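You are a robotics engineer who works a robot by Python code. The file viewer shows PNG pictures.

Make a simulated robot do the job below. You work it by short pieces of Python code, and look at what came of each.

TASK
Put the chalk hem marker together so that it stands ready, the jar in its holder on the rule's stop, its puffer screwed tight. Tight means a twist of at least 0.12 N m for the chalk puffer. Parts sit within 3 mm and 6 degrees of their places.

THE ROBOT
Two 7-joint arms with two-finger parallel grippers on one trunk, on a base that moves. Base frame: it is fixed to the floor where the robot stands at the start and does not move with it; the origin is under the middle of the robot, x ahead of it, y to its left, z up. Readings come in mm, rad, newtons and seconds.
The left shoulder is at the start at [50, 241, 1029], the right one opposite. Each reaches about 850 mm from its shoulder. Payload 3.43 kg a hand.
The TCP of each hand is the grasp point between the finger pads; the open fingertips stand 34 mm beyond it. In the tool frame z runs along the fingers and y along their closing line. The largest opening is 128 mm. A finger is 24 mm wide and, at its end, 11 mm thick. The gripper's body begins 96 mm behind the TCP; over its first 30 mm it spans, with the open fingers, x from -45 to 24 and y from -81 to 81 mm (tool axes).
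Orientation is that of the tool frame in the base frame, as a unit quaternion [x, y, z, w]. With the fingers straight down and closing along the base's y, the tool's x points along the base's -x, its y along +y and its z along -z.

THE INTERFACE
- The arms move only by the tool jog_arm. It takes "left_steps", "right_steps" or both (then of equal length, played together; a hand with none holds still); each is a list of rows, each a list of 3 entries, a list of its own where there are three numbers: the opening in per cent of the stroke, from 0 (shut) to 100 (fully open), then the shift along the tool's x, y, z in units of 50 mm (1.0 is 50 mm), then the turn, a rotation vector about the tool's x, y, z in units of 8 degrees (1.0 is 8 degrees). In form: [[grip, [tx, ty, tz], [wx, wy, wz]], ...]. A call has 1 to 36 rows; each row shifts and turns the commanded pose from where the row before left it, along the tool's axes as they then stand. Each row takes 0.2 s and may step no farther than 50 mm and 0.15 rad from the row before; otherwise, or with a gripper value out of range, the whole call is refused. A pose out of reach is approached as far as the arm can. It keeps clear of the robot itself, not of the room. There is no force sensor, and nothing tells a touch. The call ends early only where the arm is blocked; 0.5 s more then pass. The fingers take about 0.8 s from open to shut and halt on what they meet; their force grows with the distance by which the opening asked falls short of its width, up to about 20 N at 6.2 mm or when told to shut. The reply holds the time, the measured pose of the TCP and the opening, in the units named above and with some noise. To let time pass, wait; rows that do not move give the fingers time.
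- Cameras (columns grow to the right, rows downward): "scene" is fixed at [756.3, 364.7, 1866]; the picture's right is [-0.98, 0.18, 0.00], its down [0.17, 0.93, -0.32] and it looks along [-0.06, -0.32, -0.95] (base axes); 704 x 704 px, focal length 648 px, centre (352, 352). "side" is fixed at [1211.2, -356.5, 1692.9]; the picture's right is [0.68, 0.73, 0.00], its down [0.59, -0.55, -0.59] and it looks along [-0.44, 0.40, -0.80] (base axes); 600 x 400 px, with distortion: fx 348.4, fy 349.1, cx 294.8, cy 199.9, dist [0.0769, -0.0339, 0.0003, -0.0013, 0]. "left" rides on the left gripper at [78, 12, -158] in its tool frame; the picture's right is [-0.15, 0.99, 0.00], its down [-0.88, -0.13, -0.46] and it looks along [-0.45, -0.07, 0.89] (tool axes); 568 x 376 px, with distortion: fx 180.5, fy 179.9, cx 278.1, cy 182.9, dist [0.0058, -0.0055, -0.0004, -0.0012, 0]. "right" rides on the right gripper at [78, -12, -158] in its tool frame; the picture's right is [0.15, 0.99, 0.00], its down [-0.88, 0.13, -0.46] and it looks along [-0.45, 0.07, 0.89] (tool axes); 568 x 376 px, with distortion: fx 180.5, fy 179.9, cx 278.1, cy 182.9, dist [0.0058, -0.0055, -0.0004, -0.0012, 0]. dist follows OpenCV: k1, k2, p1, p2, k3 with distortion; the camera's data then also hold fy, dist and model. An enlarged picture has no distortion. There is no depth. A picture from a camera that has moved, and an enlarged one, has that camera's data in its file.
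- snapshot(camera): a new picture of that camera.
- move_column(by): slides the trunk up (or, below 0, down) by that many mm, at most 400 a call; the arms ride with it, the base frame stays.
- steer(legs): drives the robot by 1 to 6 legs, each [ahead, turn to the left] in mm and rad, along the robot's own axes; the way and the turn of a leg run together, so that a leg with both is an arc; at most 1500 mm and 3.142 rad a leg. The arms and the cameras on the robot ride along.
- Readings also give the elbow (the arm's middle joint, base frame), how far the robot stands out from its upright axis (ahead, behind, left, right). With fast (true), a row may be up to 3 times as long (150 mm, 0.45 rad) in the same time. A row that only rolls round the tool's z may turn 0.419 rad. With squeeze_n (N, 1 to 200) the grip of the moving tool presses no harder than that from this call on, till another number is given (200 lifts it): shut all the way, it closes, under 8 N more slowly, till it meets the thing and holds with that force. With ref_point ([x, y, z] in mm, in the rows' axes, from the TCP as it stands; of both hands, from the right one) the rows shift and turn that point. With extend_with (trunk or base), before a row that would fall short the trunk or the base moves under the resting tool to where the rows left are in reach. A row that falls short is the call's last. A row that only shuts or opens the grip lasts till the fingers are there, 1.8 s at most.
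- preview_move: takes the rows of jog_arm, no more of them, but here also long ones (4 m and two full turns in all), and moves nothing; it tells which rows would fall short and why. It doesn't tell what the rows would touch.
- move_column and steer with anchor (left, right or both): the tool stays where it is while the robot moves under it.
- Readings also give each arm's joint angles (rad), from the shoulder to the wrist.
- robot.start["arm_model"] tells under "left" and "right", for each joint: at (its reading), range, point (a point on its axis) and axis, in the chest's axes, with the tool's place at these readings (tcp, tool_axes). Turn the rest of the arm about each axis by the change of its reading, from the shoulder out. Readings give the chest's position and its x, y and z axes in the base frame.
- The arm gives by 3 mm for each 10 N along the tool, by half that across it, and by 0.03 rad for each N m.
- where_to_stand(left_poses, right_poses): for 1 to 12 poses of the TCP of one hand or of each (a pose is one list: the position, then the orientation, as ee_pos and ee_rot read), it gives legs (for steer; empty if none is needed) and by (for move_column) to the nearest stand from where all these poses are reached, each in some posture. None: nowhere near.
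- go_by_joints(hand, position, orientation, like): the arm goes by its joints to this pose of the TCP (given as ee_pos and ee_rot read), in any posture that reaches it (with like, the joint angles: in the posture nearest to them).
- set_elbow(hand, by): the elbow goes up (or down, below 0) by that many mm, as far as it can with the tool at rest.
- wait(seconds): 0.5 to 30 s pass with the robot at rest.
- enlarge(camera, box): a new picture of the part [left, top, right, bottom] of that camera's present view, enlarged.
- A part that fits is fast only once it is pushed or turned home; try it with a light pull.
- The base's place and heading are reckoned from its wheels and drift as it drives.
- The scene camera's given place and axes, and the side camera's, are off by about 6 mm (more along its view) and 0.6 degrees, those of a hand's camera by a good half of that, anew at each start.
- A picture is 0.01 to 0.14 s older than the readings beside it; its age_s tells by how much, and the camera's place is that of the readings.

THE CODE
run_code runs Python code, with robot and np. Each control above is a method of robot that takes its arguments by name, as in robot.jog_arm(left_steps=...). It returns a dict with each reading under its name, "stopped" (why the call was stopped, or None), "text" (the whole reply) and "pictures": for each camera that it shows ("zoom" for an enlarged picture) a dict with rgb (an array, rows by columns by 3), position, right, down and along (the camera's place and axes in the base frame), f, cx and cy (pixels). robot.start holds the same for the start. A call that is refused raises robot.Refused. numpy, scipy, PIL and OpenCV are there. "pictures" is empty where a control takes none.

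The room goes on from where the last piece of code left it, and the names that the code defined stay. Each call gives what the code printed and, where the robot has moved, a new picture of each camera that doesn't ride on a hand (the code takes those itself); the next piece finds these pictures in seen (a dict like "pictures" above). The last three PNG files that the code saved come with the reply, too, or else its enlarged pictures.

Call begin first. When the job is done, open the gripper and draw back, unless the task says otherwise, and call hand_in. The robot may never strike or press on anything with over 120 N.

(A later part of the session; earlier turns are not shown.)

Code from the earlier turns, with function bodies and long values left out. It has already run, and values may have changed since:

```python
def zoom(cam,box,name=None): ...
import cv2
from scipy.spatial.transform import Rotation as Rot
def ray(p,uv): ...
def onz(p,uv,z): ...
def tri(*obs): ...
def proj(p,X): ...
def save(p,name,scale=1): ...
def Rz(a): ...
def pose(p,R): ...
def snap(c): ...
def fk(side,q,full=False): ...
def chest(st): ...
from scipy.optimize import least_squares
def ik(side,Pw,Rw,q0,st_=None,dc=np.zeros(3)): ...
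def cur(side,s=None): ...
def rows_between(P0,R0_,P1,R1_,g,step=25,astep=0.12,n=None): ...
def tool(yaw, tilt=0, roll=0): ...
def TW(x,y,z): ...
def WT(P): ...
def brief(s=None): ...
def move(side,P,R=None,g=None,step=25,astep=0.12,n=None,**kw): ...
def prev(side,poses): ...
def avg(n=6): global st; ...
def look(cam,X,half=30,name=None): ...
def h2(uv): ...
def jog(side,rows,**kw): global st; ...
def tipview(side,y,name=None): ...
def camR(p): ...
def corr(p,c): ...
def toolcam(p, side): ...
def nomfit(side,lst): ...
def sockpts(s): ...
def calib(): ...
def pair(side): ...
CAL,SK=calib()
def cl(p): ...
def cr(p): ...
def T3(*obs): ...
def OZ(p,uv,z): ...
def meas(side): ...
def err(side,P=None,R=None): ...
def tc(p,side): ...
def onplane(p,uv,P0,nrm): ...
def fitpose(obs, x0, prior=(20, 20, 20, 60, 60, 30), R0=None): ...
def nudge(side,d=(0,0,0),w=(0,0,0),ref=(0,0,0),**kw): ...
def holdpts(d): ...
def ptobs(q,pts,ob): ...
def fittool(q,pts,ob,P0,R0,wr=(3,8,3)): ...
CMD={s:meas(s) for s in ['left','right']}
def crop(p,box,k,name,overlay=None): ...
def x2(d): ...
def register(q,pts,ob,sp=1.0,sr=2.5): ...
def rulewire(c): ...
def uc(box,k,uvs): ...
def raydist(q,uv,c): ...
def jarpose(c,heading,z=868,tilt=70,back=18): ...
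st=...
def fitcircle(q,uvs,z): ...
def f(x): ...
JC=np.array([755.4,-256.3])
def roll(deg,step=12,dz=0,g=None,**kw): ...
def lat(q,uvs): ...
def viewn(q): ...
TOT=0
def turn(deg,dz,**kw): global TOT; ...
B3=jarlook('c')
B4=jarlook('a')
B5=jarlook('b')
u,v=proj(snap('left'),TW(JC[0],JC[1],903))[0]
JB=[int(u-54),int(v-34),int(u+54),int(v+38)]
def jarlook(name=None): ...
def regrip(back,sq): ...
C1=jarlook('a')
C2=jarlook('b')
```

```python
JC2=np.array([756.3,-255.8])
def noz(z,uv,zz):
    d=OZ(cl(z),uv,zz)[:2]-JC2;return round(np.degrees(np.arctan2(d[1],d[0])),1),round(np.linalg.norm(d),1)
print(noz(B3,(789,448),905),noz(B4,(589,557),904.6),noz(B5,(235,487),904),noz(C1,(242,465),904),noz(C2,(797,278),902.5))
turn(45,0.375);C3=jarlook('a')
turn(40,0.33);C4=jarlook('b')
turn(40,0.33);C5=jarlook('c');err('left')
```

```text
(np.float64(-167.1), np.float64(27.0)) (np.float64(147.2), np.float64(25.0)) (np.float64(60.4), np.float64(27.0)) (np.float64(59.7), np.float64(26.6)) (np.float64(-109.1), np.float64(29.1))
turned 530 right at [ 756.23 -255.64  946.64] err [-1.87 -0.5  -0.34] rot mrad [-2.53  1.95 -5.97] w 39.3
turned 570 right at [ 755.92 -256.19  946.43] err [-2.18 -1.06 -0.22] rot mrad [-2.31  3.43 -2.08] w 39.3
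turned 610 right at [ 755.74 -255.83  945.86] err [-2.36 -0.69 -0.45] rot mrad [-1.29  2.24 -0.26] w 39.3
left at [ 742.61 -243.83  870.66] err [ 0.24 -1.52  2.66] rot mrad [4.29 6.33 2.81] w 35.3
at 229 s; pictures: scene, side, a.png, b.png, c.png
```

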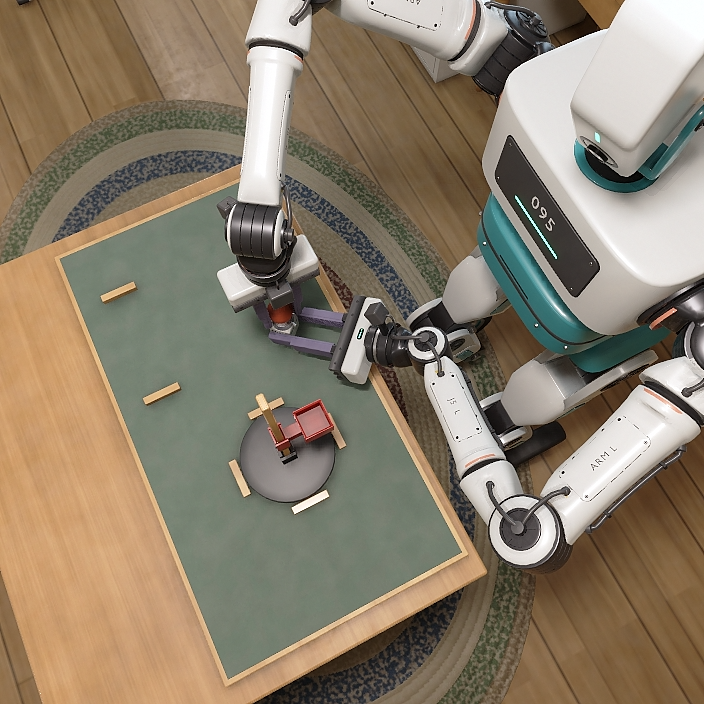

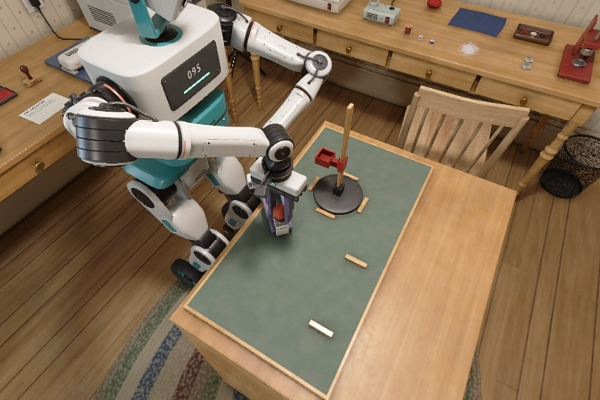

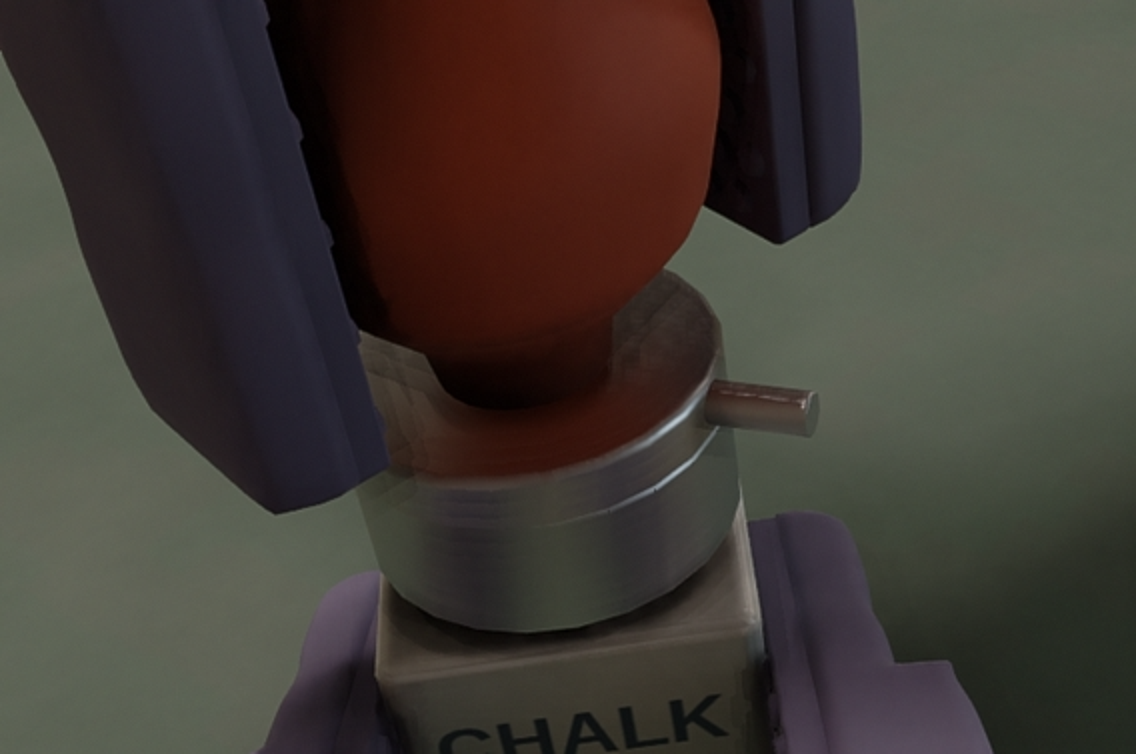

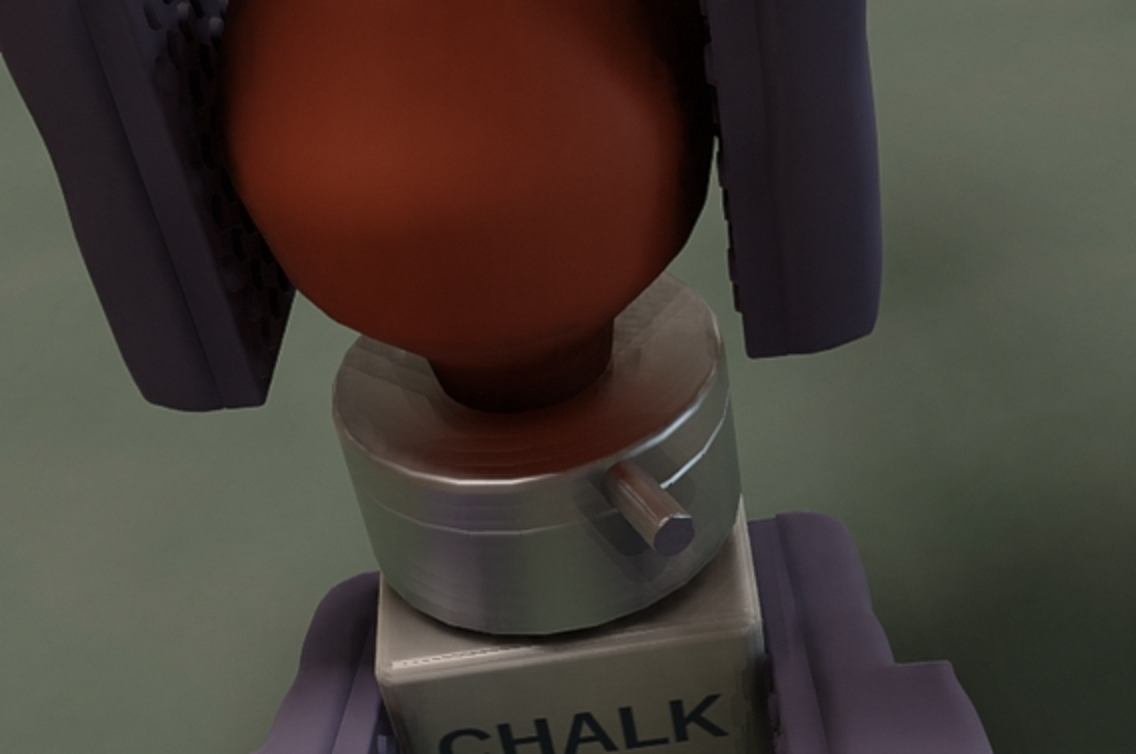

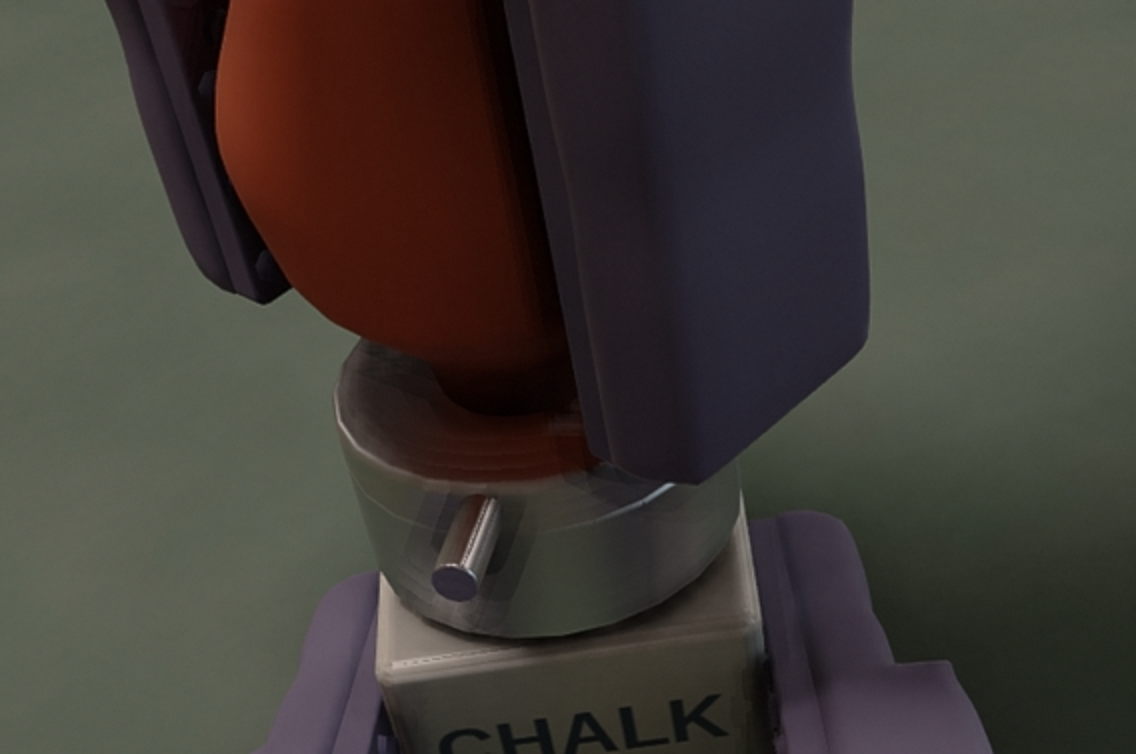

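```python
print(noz(C3,(812,413),902.5),noz(C4,(674,535),902),noz(C5,(455,582),901.7))
regrip(305,8)
turn(45,0.375);E1=jarlook('a')
turn(45,0.375);E2=jarlook();DE2=look('side',TW(JC[0],JC[1],905),33,'b')
turn(45,0.375);E3=jarlook();DE3=look('side',TW(JC[0],JC[1],905),33,'c');err('left')
```

```text
(np.float64(-154.5), np.float64(26.9)) (np.float64(164.5), np.float64(25.5)) (np.float64(120.3), np.float64(24.6))
right at [ 755.84 -256.16  945.03] err [-2.26 -1.03 -1.28] rot mrad [-8.64 -1.3   3.9 ] w 56.3
right at [ 756.15 -255.18  943.57] err [-1.96 -0.05 -2.75] rot mrad [-8.83 -0.33  3.9 ] w 39.5
turned 655 right at [ 756.95 -255.96  943.8 ] err [-1.15 -0.82 -2.14] rot mrad [-6.93  4.54 -3.46] w 39.5
turned 700 right at [ 756.37 -255.96  944.14] err [-1.74 -0.82 -1.43] rot mrad [-10.28   0.2   -4.  ] w 39.5
turned 745 right at [ 756.4  -256.28  943.6 ] err [-1.7  -1.15 -1.59] rot mrad [-9.04  2.06  4.39] w 39.4
left at [ 744.17 -241.87  869.67] err [1.8  0.43 1.67] rot mrad [-0.46  8.79 -0.5 ] w 35.3
at 241 s; pictures: scene, side, a.png, b.png, c.png
```

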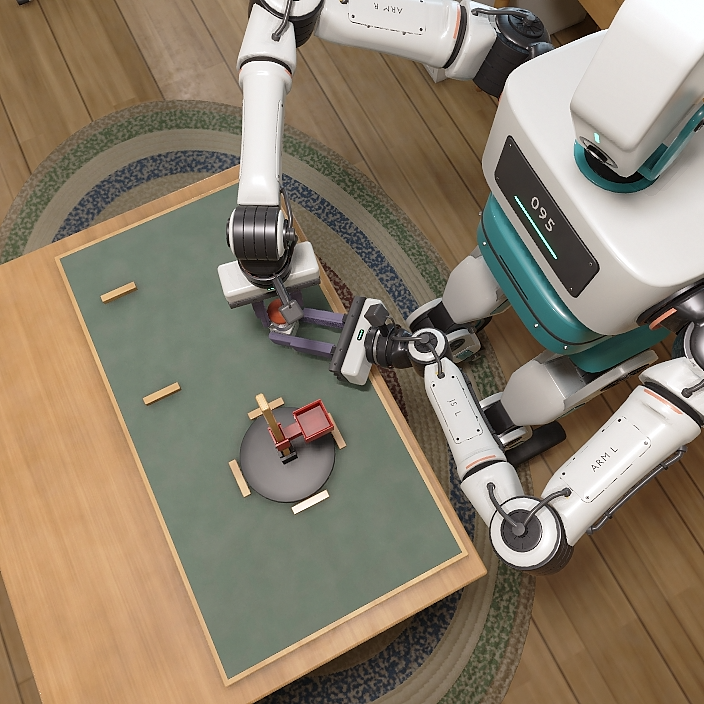

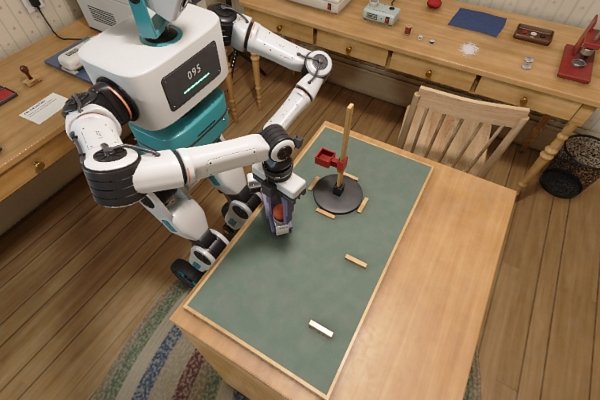

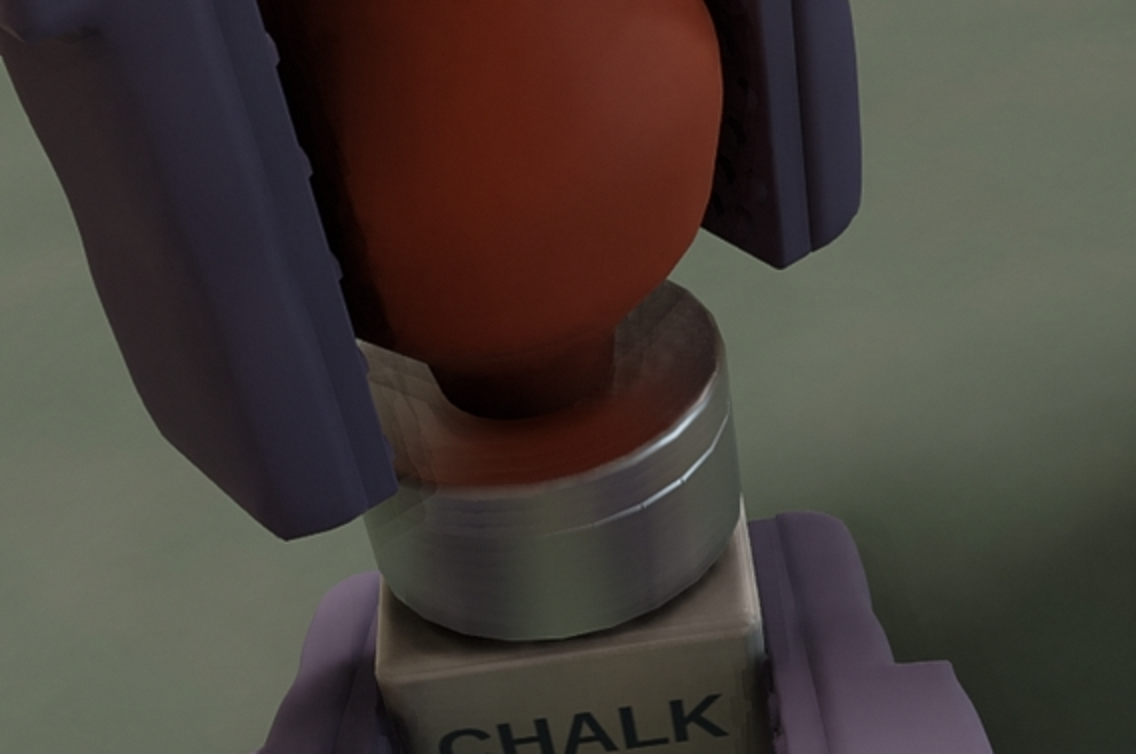

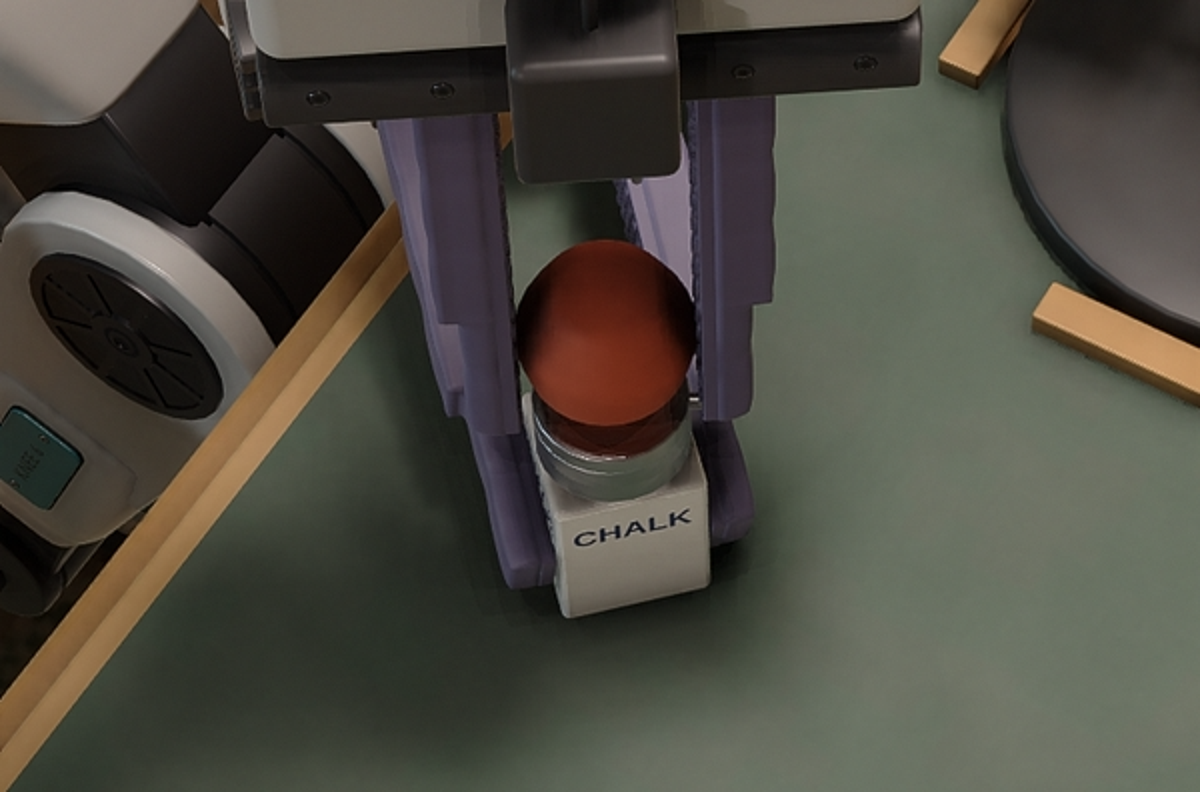

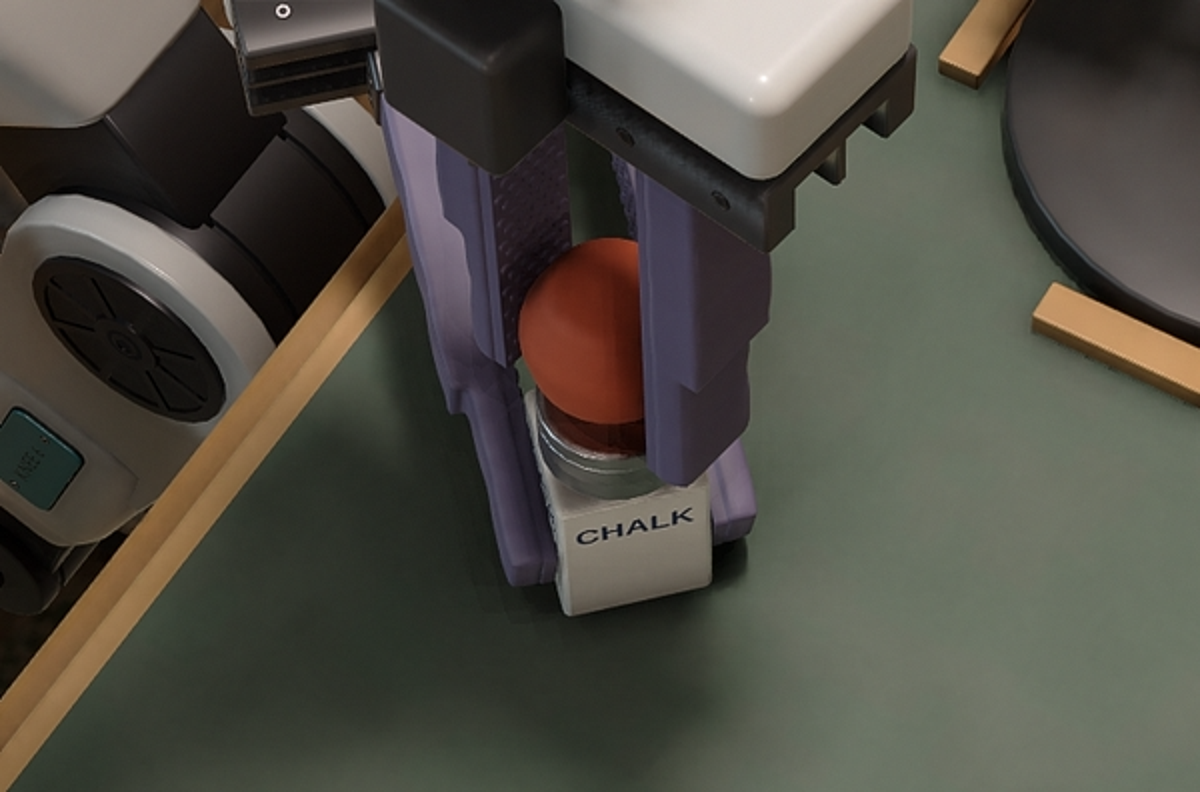

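```python
def flowrot(pa,pb,z=841,mask=None):
    a=cv2.cvtColor(pa['rgb'],cv2.COLOR_RGB2GRAY);b=cv2.cvtColor(pb['rgb'],cv2.COLOR_RGB2GRAY)
    pts=cv2.goodFeaturesToTrack(cv2.GaussianBlur(a,(0,0),1.2),60,0.02,10,mask=mask,blockSize=7)
    p2,s_,e_=cv2.calcOpticalFlowPyrLK(a,b,pts,None,winSize=(17,17),maxLevel=2)
    return pts[:,0],p2[:,0]-pts[:,0]
Ra=snap('right');La=snap('left');ea=meas('right');ela=meas('left')
move('right',CMD['right'][0],g=44);jog('right',[[44,[0,0,0],[0,0,0]]]*2)
Rb=snap('right');Lb=snap('left');err('right');err('left')
save(Ra,'a',2)
roll(-75,step=20,g=44)
E4=jarlook('b');DE4=look('side',TW(JC[0],JC[1],905),33,'c')
```

```text
right at [ 756.13 -256.6   943.34] err [-1.97 -1.47 -1.85] rot mrad [-8.92  2.    4.13] w 56.7
left at [ 742.76 -243.14  869.66] err [ 0.38 -0.83  1.66] rot mrad [0.82 5.52 4.97] w 35.3
at 243 s; pictures: scene, side, a.png, b.png, c.png
```

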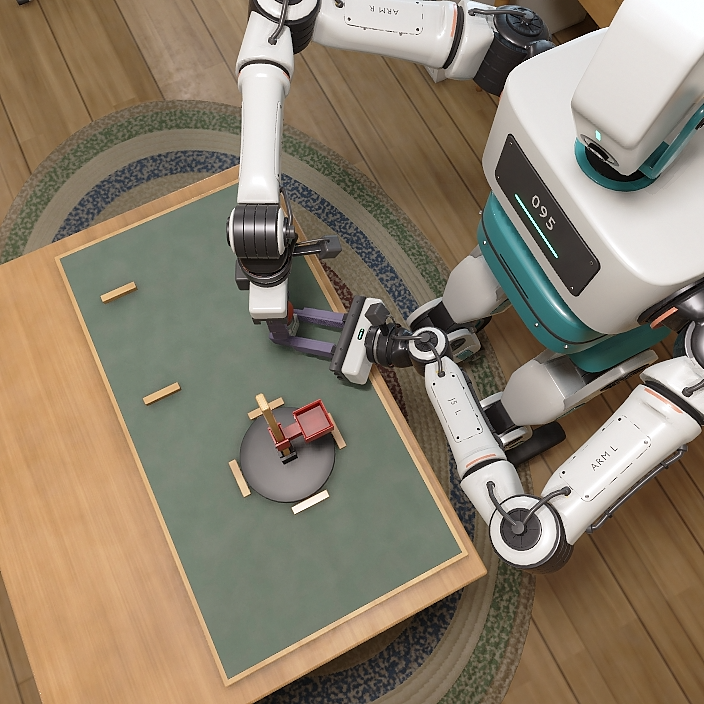

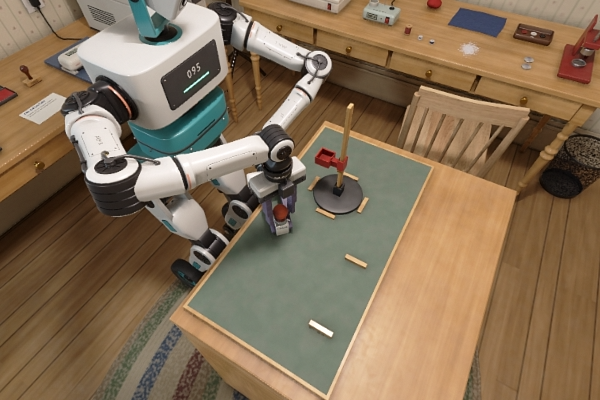

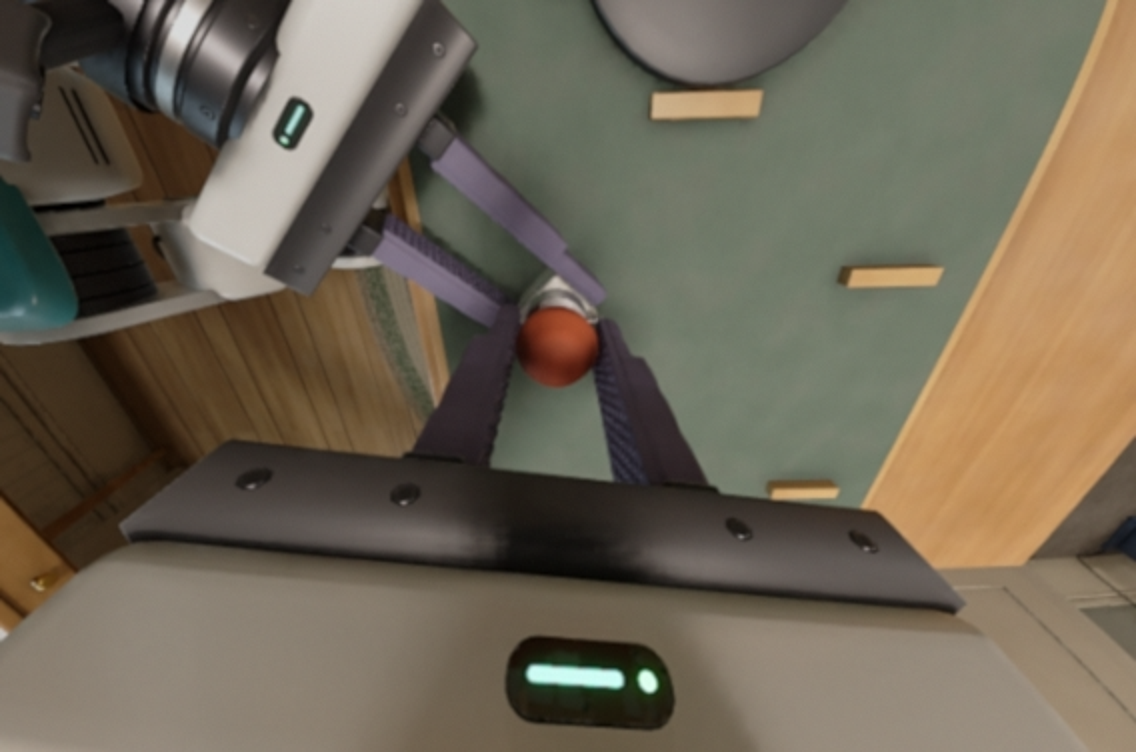

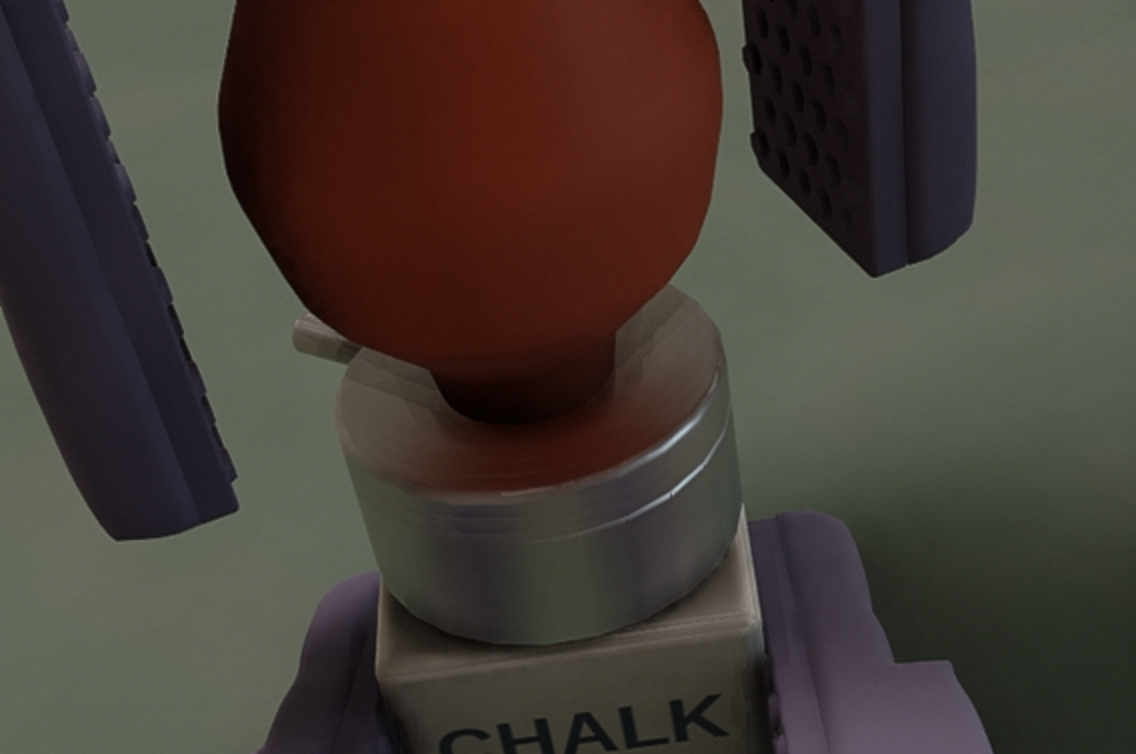

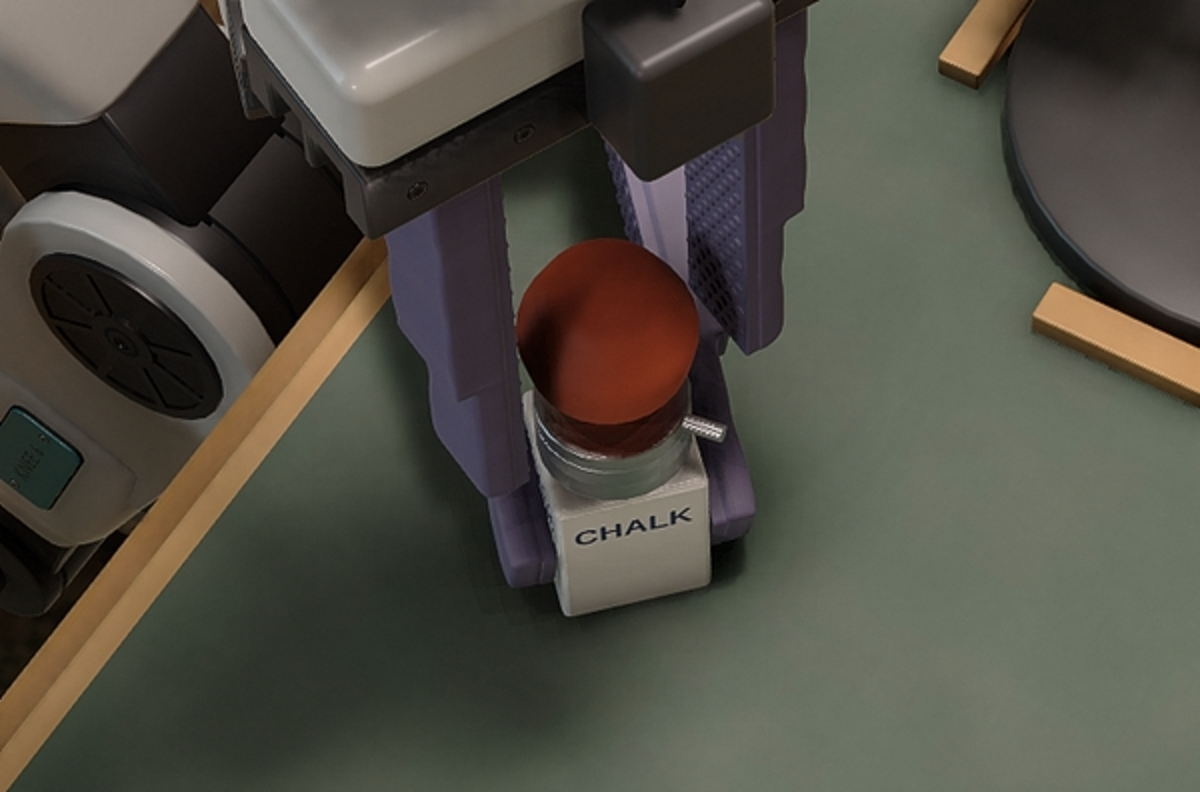

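```python
print(noz(E4,(298,335),900.7))
def relrot(pa,pb,polys,cal,z=841):
    m=np.zeros(pa['rgb'].shape[:2],np.uint8)
    for x0,y0,x1,y1 in polys: m[y0:y1,x0:x1]=255
    pts,fl=flowrot(pa,pb,mask=m);q=corr(pa,cal)
    X=np.array([onz(q,uv,z) if ray(q,uv)[1][2]<-0.25 else ray(q,uv)[0]+2500*ray(q,uv)[1] for uv in pts])
    p0=np.array(q['position'])
    def f(x):
        R=Rot.from_rotvec(x[3:]/1000);qq=dict(q);qq['position']=p0+x[:3]
        for k in ['right','down','along']: qq[k]=R.apply(q[k])
        return np.r_[(proj(qq,X)-proj(q,X)-fl).ravel()/0.08,x[:3]/2,x[3:]/10]
    s=least_squares(f,np.zeros(6),loss='soft_l1');sd=np.sqrt(np.diag(np.linalg.inv(s.jac.T@s.jac)))
    print(len(pts),'shift',WT(s.x[:3]),'rot',WT(s.x[3:]),'sd',sd,'res',np.median(abs(s.fun[:-6]))*.08);return s.x
relrot(Ra,Rb,[(318,38,390,66),(412,126,478,150),(378,234,426,254),(425,238,445,258)],CAL['right'])
save(La,'a',2)
```

```text
(np.float64(11.1), np.float64(27.8))
8 shift [ 0.38 -1.5   1.24] rot [ 3.66  1.77 -1.18] sd [0.54 0.33 0.71 0.95 2.41 0.75] res 0.04631628951418065
at 243 s; pictures: a.png
```

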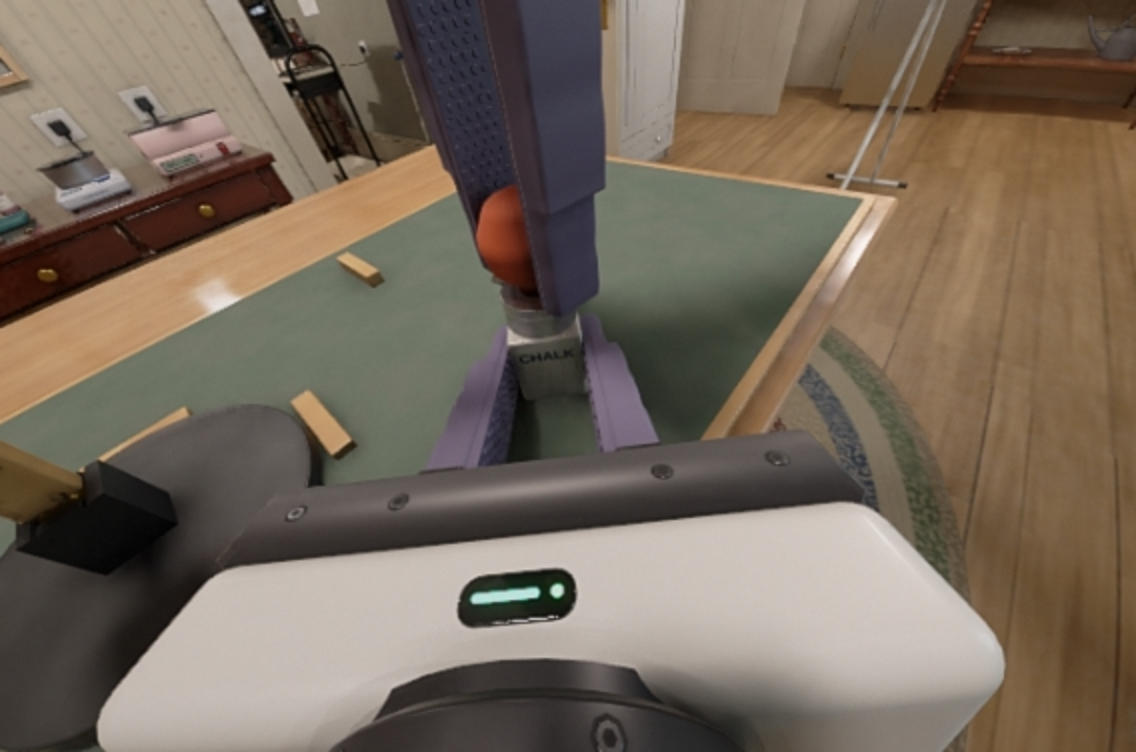

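```python
LM=[(0,40,150,150),(130,0,200,80),(305,0,566,78),(160,120,200,148),(140,190,184,232),(405,82,460,104)]
def leftrot(pa,pb):
    m=np.zeros(pa['rgb'].shape[:2],np.uint8)
    for x0,y0,x1,y1 in LM: m[y0:y1,x0:x1]=255
    pts,fl=flowrot(pa,pb,mask=m);q=cl(pa);X=[]
    for uv in pts:
        o,d=ray(q,uv)
        near=(160<=uv[0]<=200 and 120<=uv[1]<=148) or uv[1]>185
        X.append(onz(q,uv,848) if near else o+2200*d)
    X=np.array(X);p0=np.array(q['position'])
    def f(x):
        R=Rot.from_rotvec(x[3:]/1000);qq=dict(q);qq['position']=p0+x[:3]
        for k in ['right','down','along']: qq[k]=R.apply(q[k])
        return np.r_[(proj(qq,X)-proj(q,X)-fl).ravel()/0.06,x[:3]/2,x[3:]/10]
    s=least_squares(f,np.zeros(6),loss='soft_l1');sd=np.sqrt(np.diag(np.linalg.inv(s.jac.T@s.jac)))
    print(len(pts),'left cam shift',WT(s.x[:3]),'rot',WT(s.x[3:]),'sd',sd[3:],'res %.3f'%(np.median(abs(s.fun[:-6]))*.06));return s.x
leftrot(Lb,La)
Lc=snap('left');leftrot(Lb,Lc)
```

```text
60 left cam shift [1.16 1.21 0.52] rot [-1.28  2.91 -4.69] sd [0.07 0.08 0.06] res 0.068
60 left cam shift [0.16 0.18 0.21] rot [ 0.46 -0.27  0.43] sd [0.08 0.1  0.06] res 0.114
at 243 s; pictures: none, as the robot has not moved
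```

```python
nudge('right',(0,0,0.5),(5,-2,0),(0,0,16),n=1);err('right')
move('right',CMD['right'][0],g=0,squeeze_n=13);jog('right',[[0,[0,0,0],[0,0,0]]]*4);err('right')
Ld=snap('left');leftrot(Lc,Ld)
for d in [3,3,3,3,4,4,5]:
    roll(d,step=3);err('right');Le=snap('left');leftrot(Ld,Le)
E5=jarlook('a')
move('right',CMD['right'][0],g=44);jog('right',[[44,[0,0,0],[0,0,0]]]*2);Lf=snap('left');leftrot(Lf,Le)
roll(-25,step=13,g=44)
E6=jarlook('b');DE6=look('side',TW(JC[0],JC[1],905),33,'c')
```

```text
right at [ 755.99 -255.87  943.2 ] err [-2.08 -0.65 -2.49] rot mrad [-7.17  1.4  -0.42] w 56.7
right at [ 756.02 -255.84  943.31] err [-2.05 -0.63 -2.38] rot mrad [-7.25  1.31  0.12] w 39.4
60 left cam shift [-1.4  -0.16  0.95] rot [-0.97  1.22  0.47] sd [0.18 0.25 0.12] res 0.321
right at [ 756.33 -255.8   944.35] err [-1.75 -0.58 -1.34] rot mrad [-8.69  1.72  4.51] w 39.4
60 left cam shift [1.31 0.84 0.06] rot [ 0.46  0.83 -8.82] sd [0.12 0.16 0.09] res 0.207
right at [ 756.36 -255.62  943.52] err [-1.71 -0.4  -2.17] rot mrad [-7.06 -1.05 11.25] w 39.3
60 left cam shift [ 1.95  0.97 -0.82] rot [ 0.23 -0.56 -8.82] sd [0.14 0.19 0.1 ] res 0.253
right at [ 755.96 -255.71  942.96] err [-2.11 -0.5  -2.73] rot mrad [-9.15  2.03 10.62] w 39.1
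60 left cam shift [-0.39 -0.05  0.09] rot [ 0.11 -0.33 -0.61] sd [0.06 0.07 0.05] res 0.034
right at [ 755.9  -256.05  943.61] err [-2.17 -0.84 -2.08] rot mrad [-10.42   0.98  12.18] w 39.2
60 left cam shift [ 0.27 -0.03 -0.59] rot [-0.65 -0.38 -0.81] sd [0.12 0.15 0.1 ] res 0.150
right at [ 756.29 -256.01  943.83] err [-1.79 -0.8  -1.86] rot mrad [-4.05 -0.93  8.73] w 39.2
60 left cam shift [ 0.1  -0.11 -0.28] rot [-0.42 -0.04 -1.78] sd [0.11 0.13 0.08] res 0.135
right at [ 756.41 -256.38  944.47] err [-1.67 -1.16 -1.22] rot mrad [-5.29 -2.02 11.64] w 39.7
60 left cam shift [ 1.03  0.34 -0.98] rot [-1.27 -0.17 -0.  ] sd [0.12 0.15 0.09] res 0.197
right at [ 756.48 -256.41  943.27] err [-1.59 -1.19 -2.42] rot mrad [-6.72  1.73  4.74] w 39.2
60 left cam shift [ 0.44 -0.34  0.02] rot [0.15 1.57 2.04] sd [0.11 0.14 0.08] res 0.173
60 left cam shift [-0.15 -0.15  0.14] rot [-1.38  1.73  2.26] sd [0.08 0.09 0.07] res 0.087
at 252 s; pictures: scene, side, a.png, b.png, c.png
```

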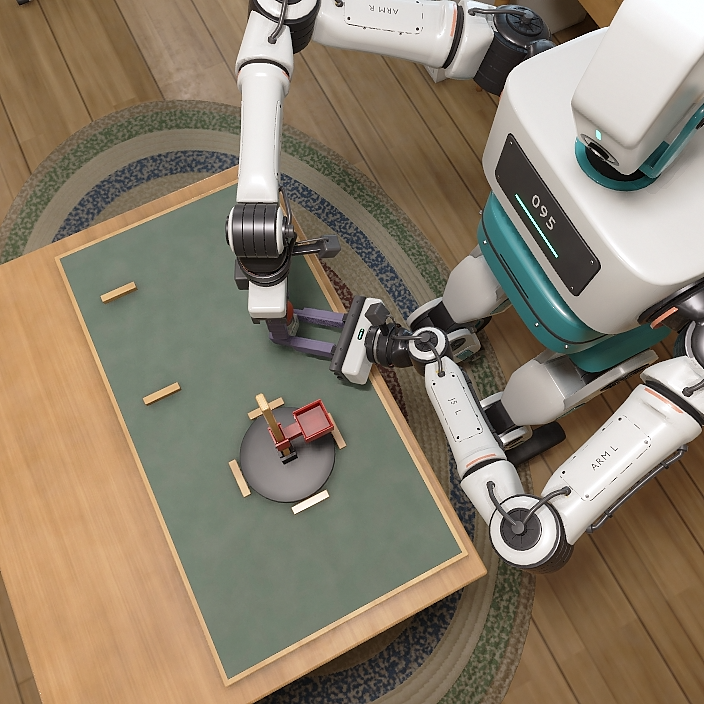

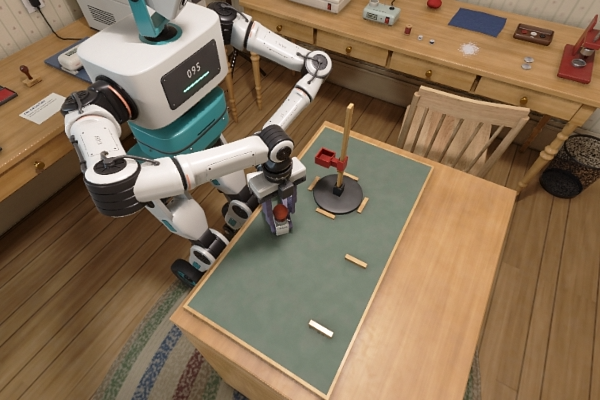

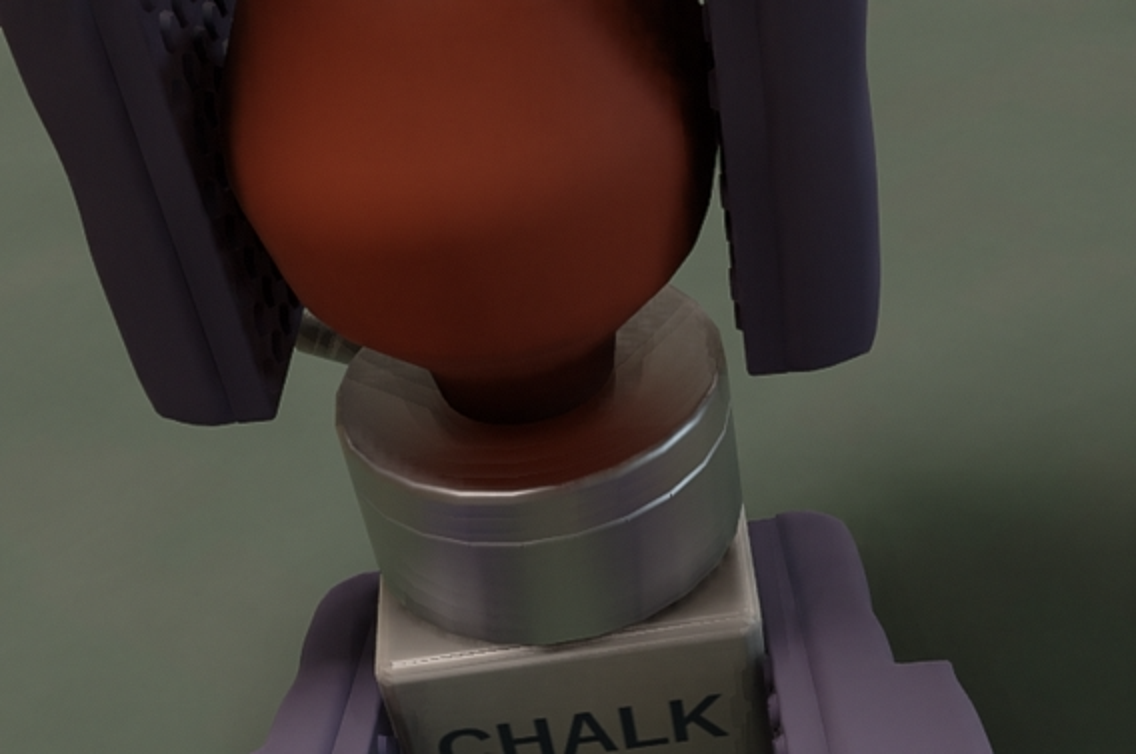

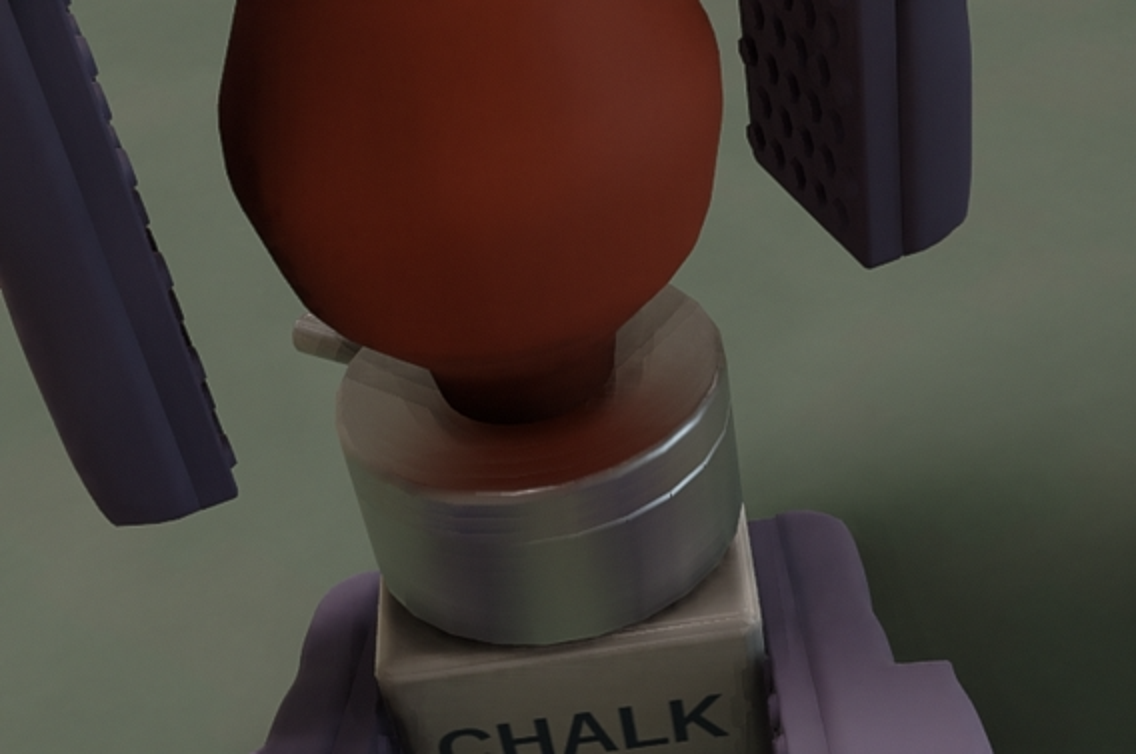

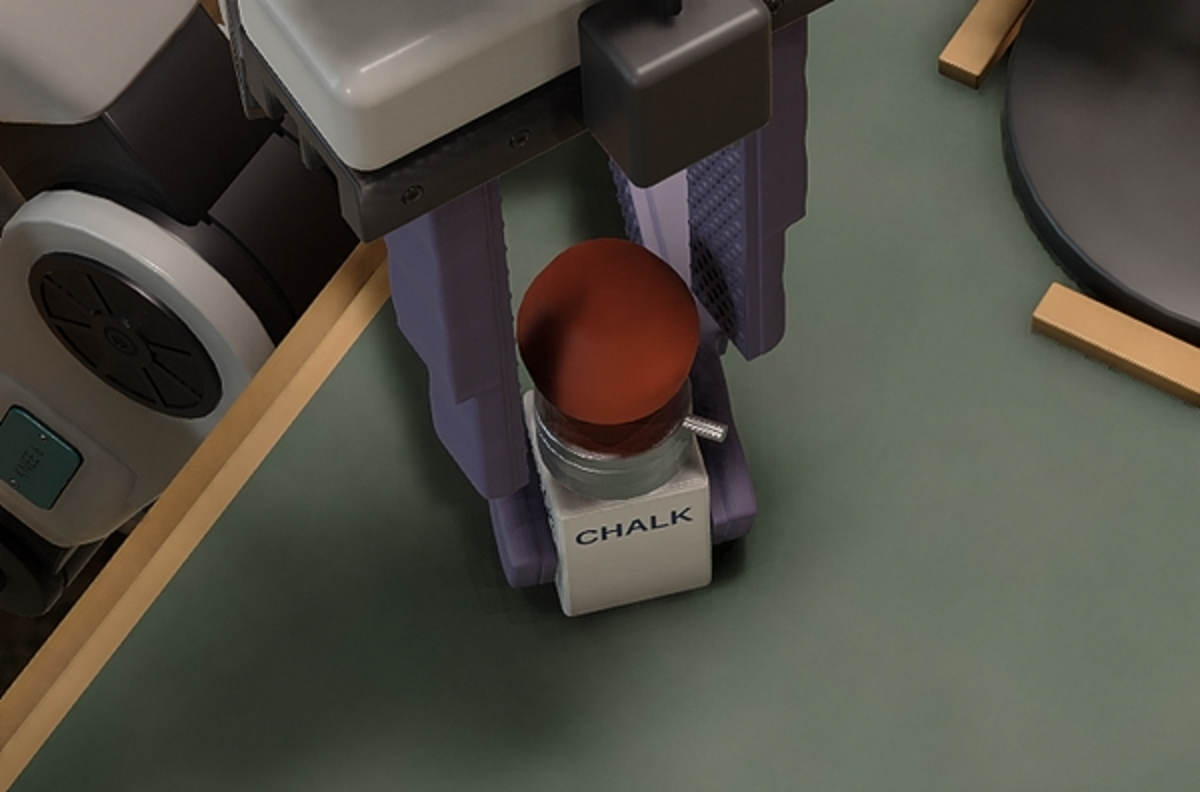

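```python
roll(120,step=20,g=44);brief()
move('right',CMD['right'][0],g=0,squeeze_n=13);jog('right',[[0,[0,0,0],[0,0,0]]]*4);err('right')
move('left',CMD['left'][0],g=60);jog('left',[[60,[0,0,0],[0,0,0]]]*2);err('left')
nudge('right',(0,0,4),n=2);err('right')
F1=look('left',TW(JC[0],JC[1],880),52,'a')
roll(-90,step=10);err('right')
nudge('right',(0,0,-4),n=3);err('right')
F2=look('left',TW(JC[0],JC[1],880),52,'b')
```

```text
left [ 743.24 -243.3   870.5 ] w 35.3 q [1.25, 0.344, -1.927, 1.95, -0.255, -0.904, -1.463]
right [ 754.84 -256.56  943.2 ] w 56.5 q [1.96, 0.492, -1.99, 1.667, -1.243, 1.321, 0.452]
right at [ 754.67 -256.51  942.9 ] err [-3.41 -1.29 -2.79] rot mrad [-1.22  2.07 -1.49] w 39.2
left at [ 743.19 -243.01  869.62] err [ 0.81 -0.7   1.62] rot mrad [2.15 7.2  4.8 ] w 77.0
right at [ 755.79 -257.07  947.3 ] err [-2.29 -1.85 -2.39] rot mrad [-1.27  2.   -1.18] w 39.2
right at [ 755.33 -255.99  946.91] err [-2.74 -0.77 -2.78] rot mrad [-4.4   3.02 -0.78] w 39.2
right at [ 757.71 -256.09  943.04] err [-0.36 -0.88 -2.65] rot mrad [-2.65  2.34 -3.38] w 39.2
at 262 s; pictures: scene, side, a.png, b.png
```

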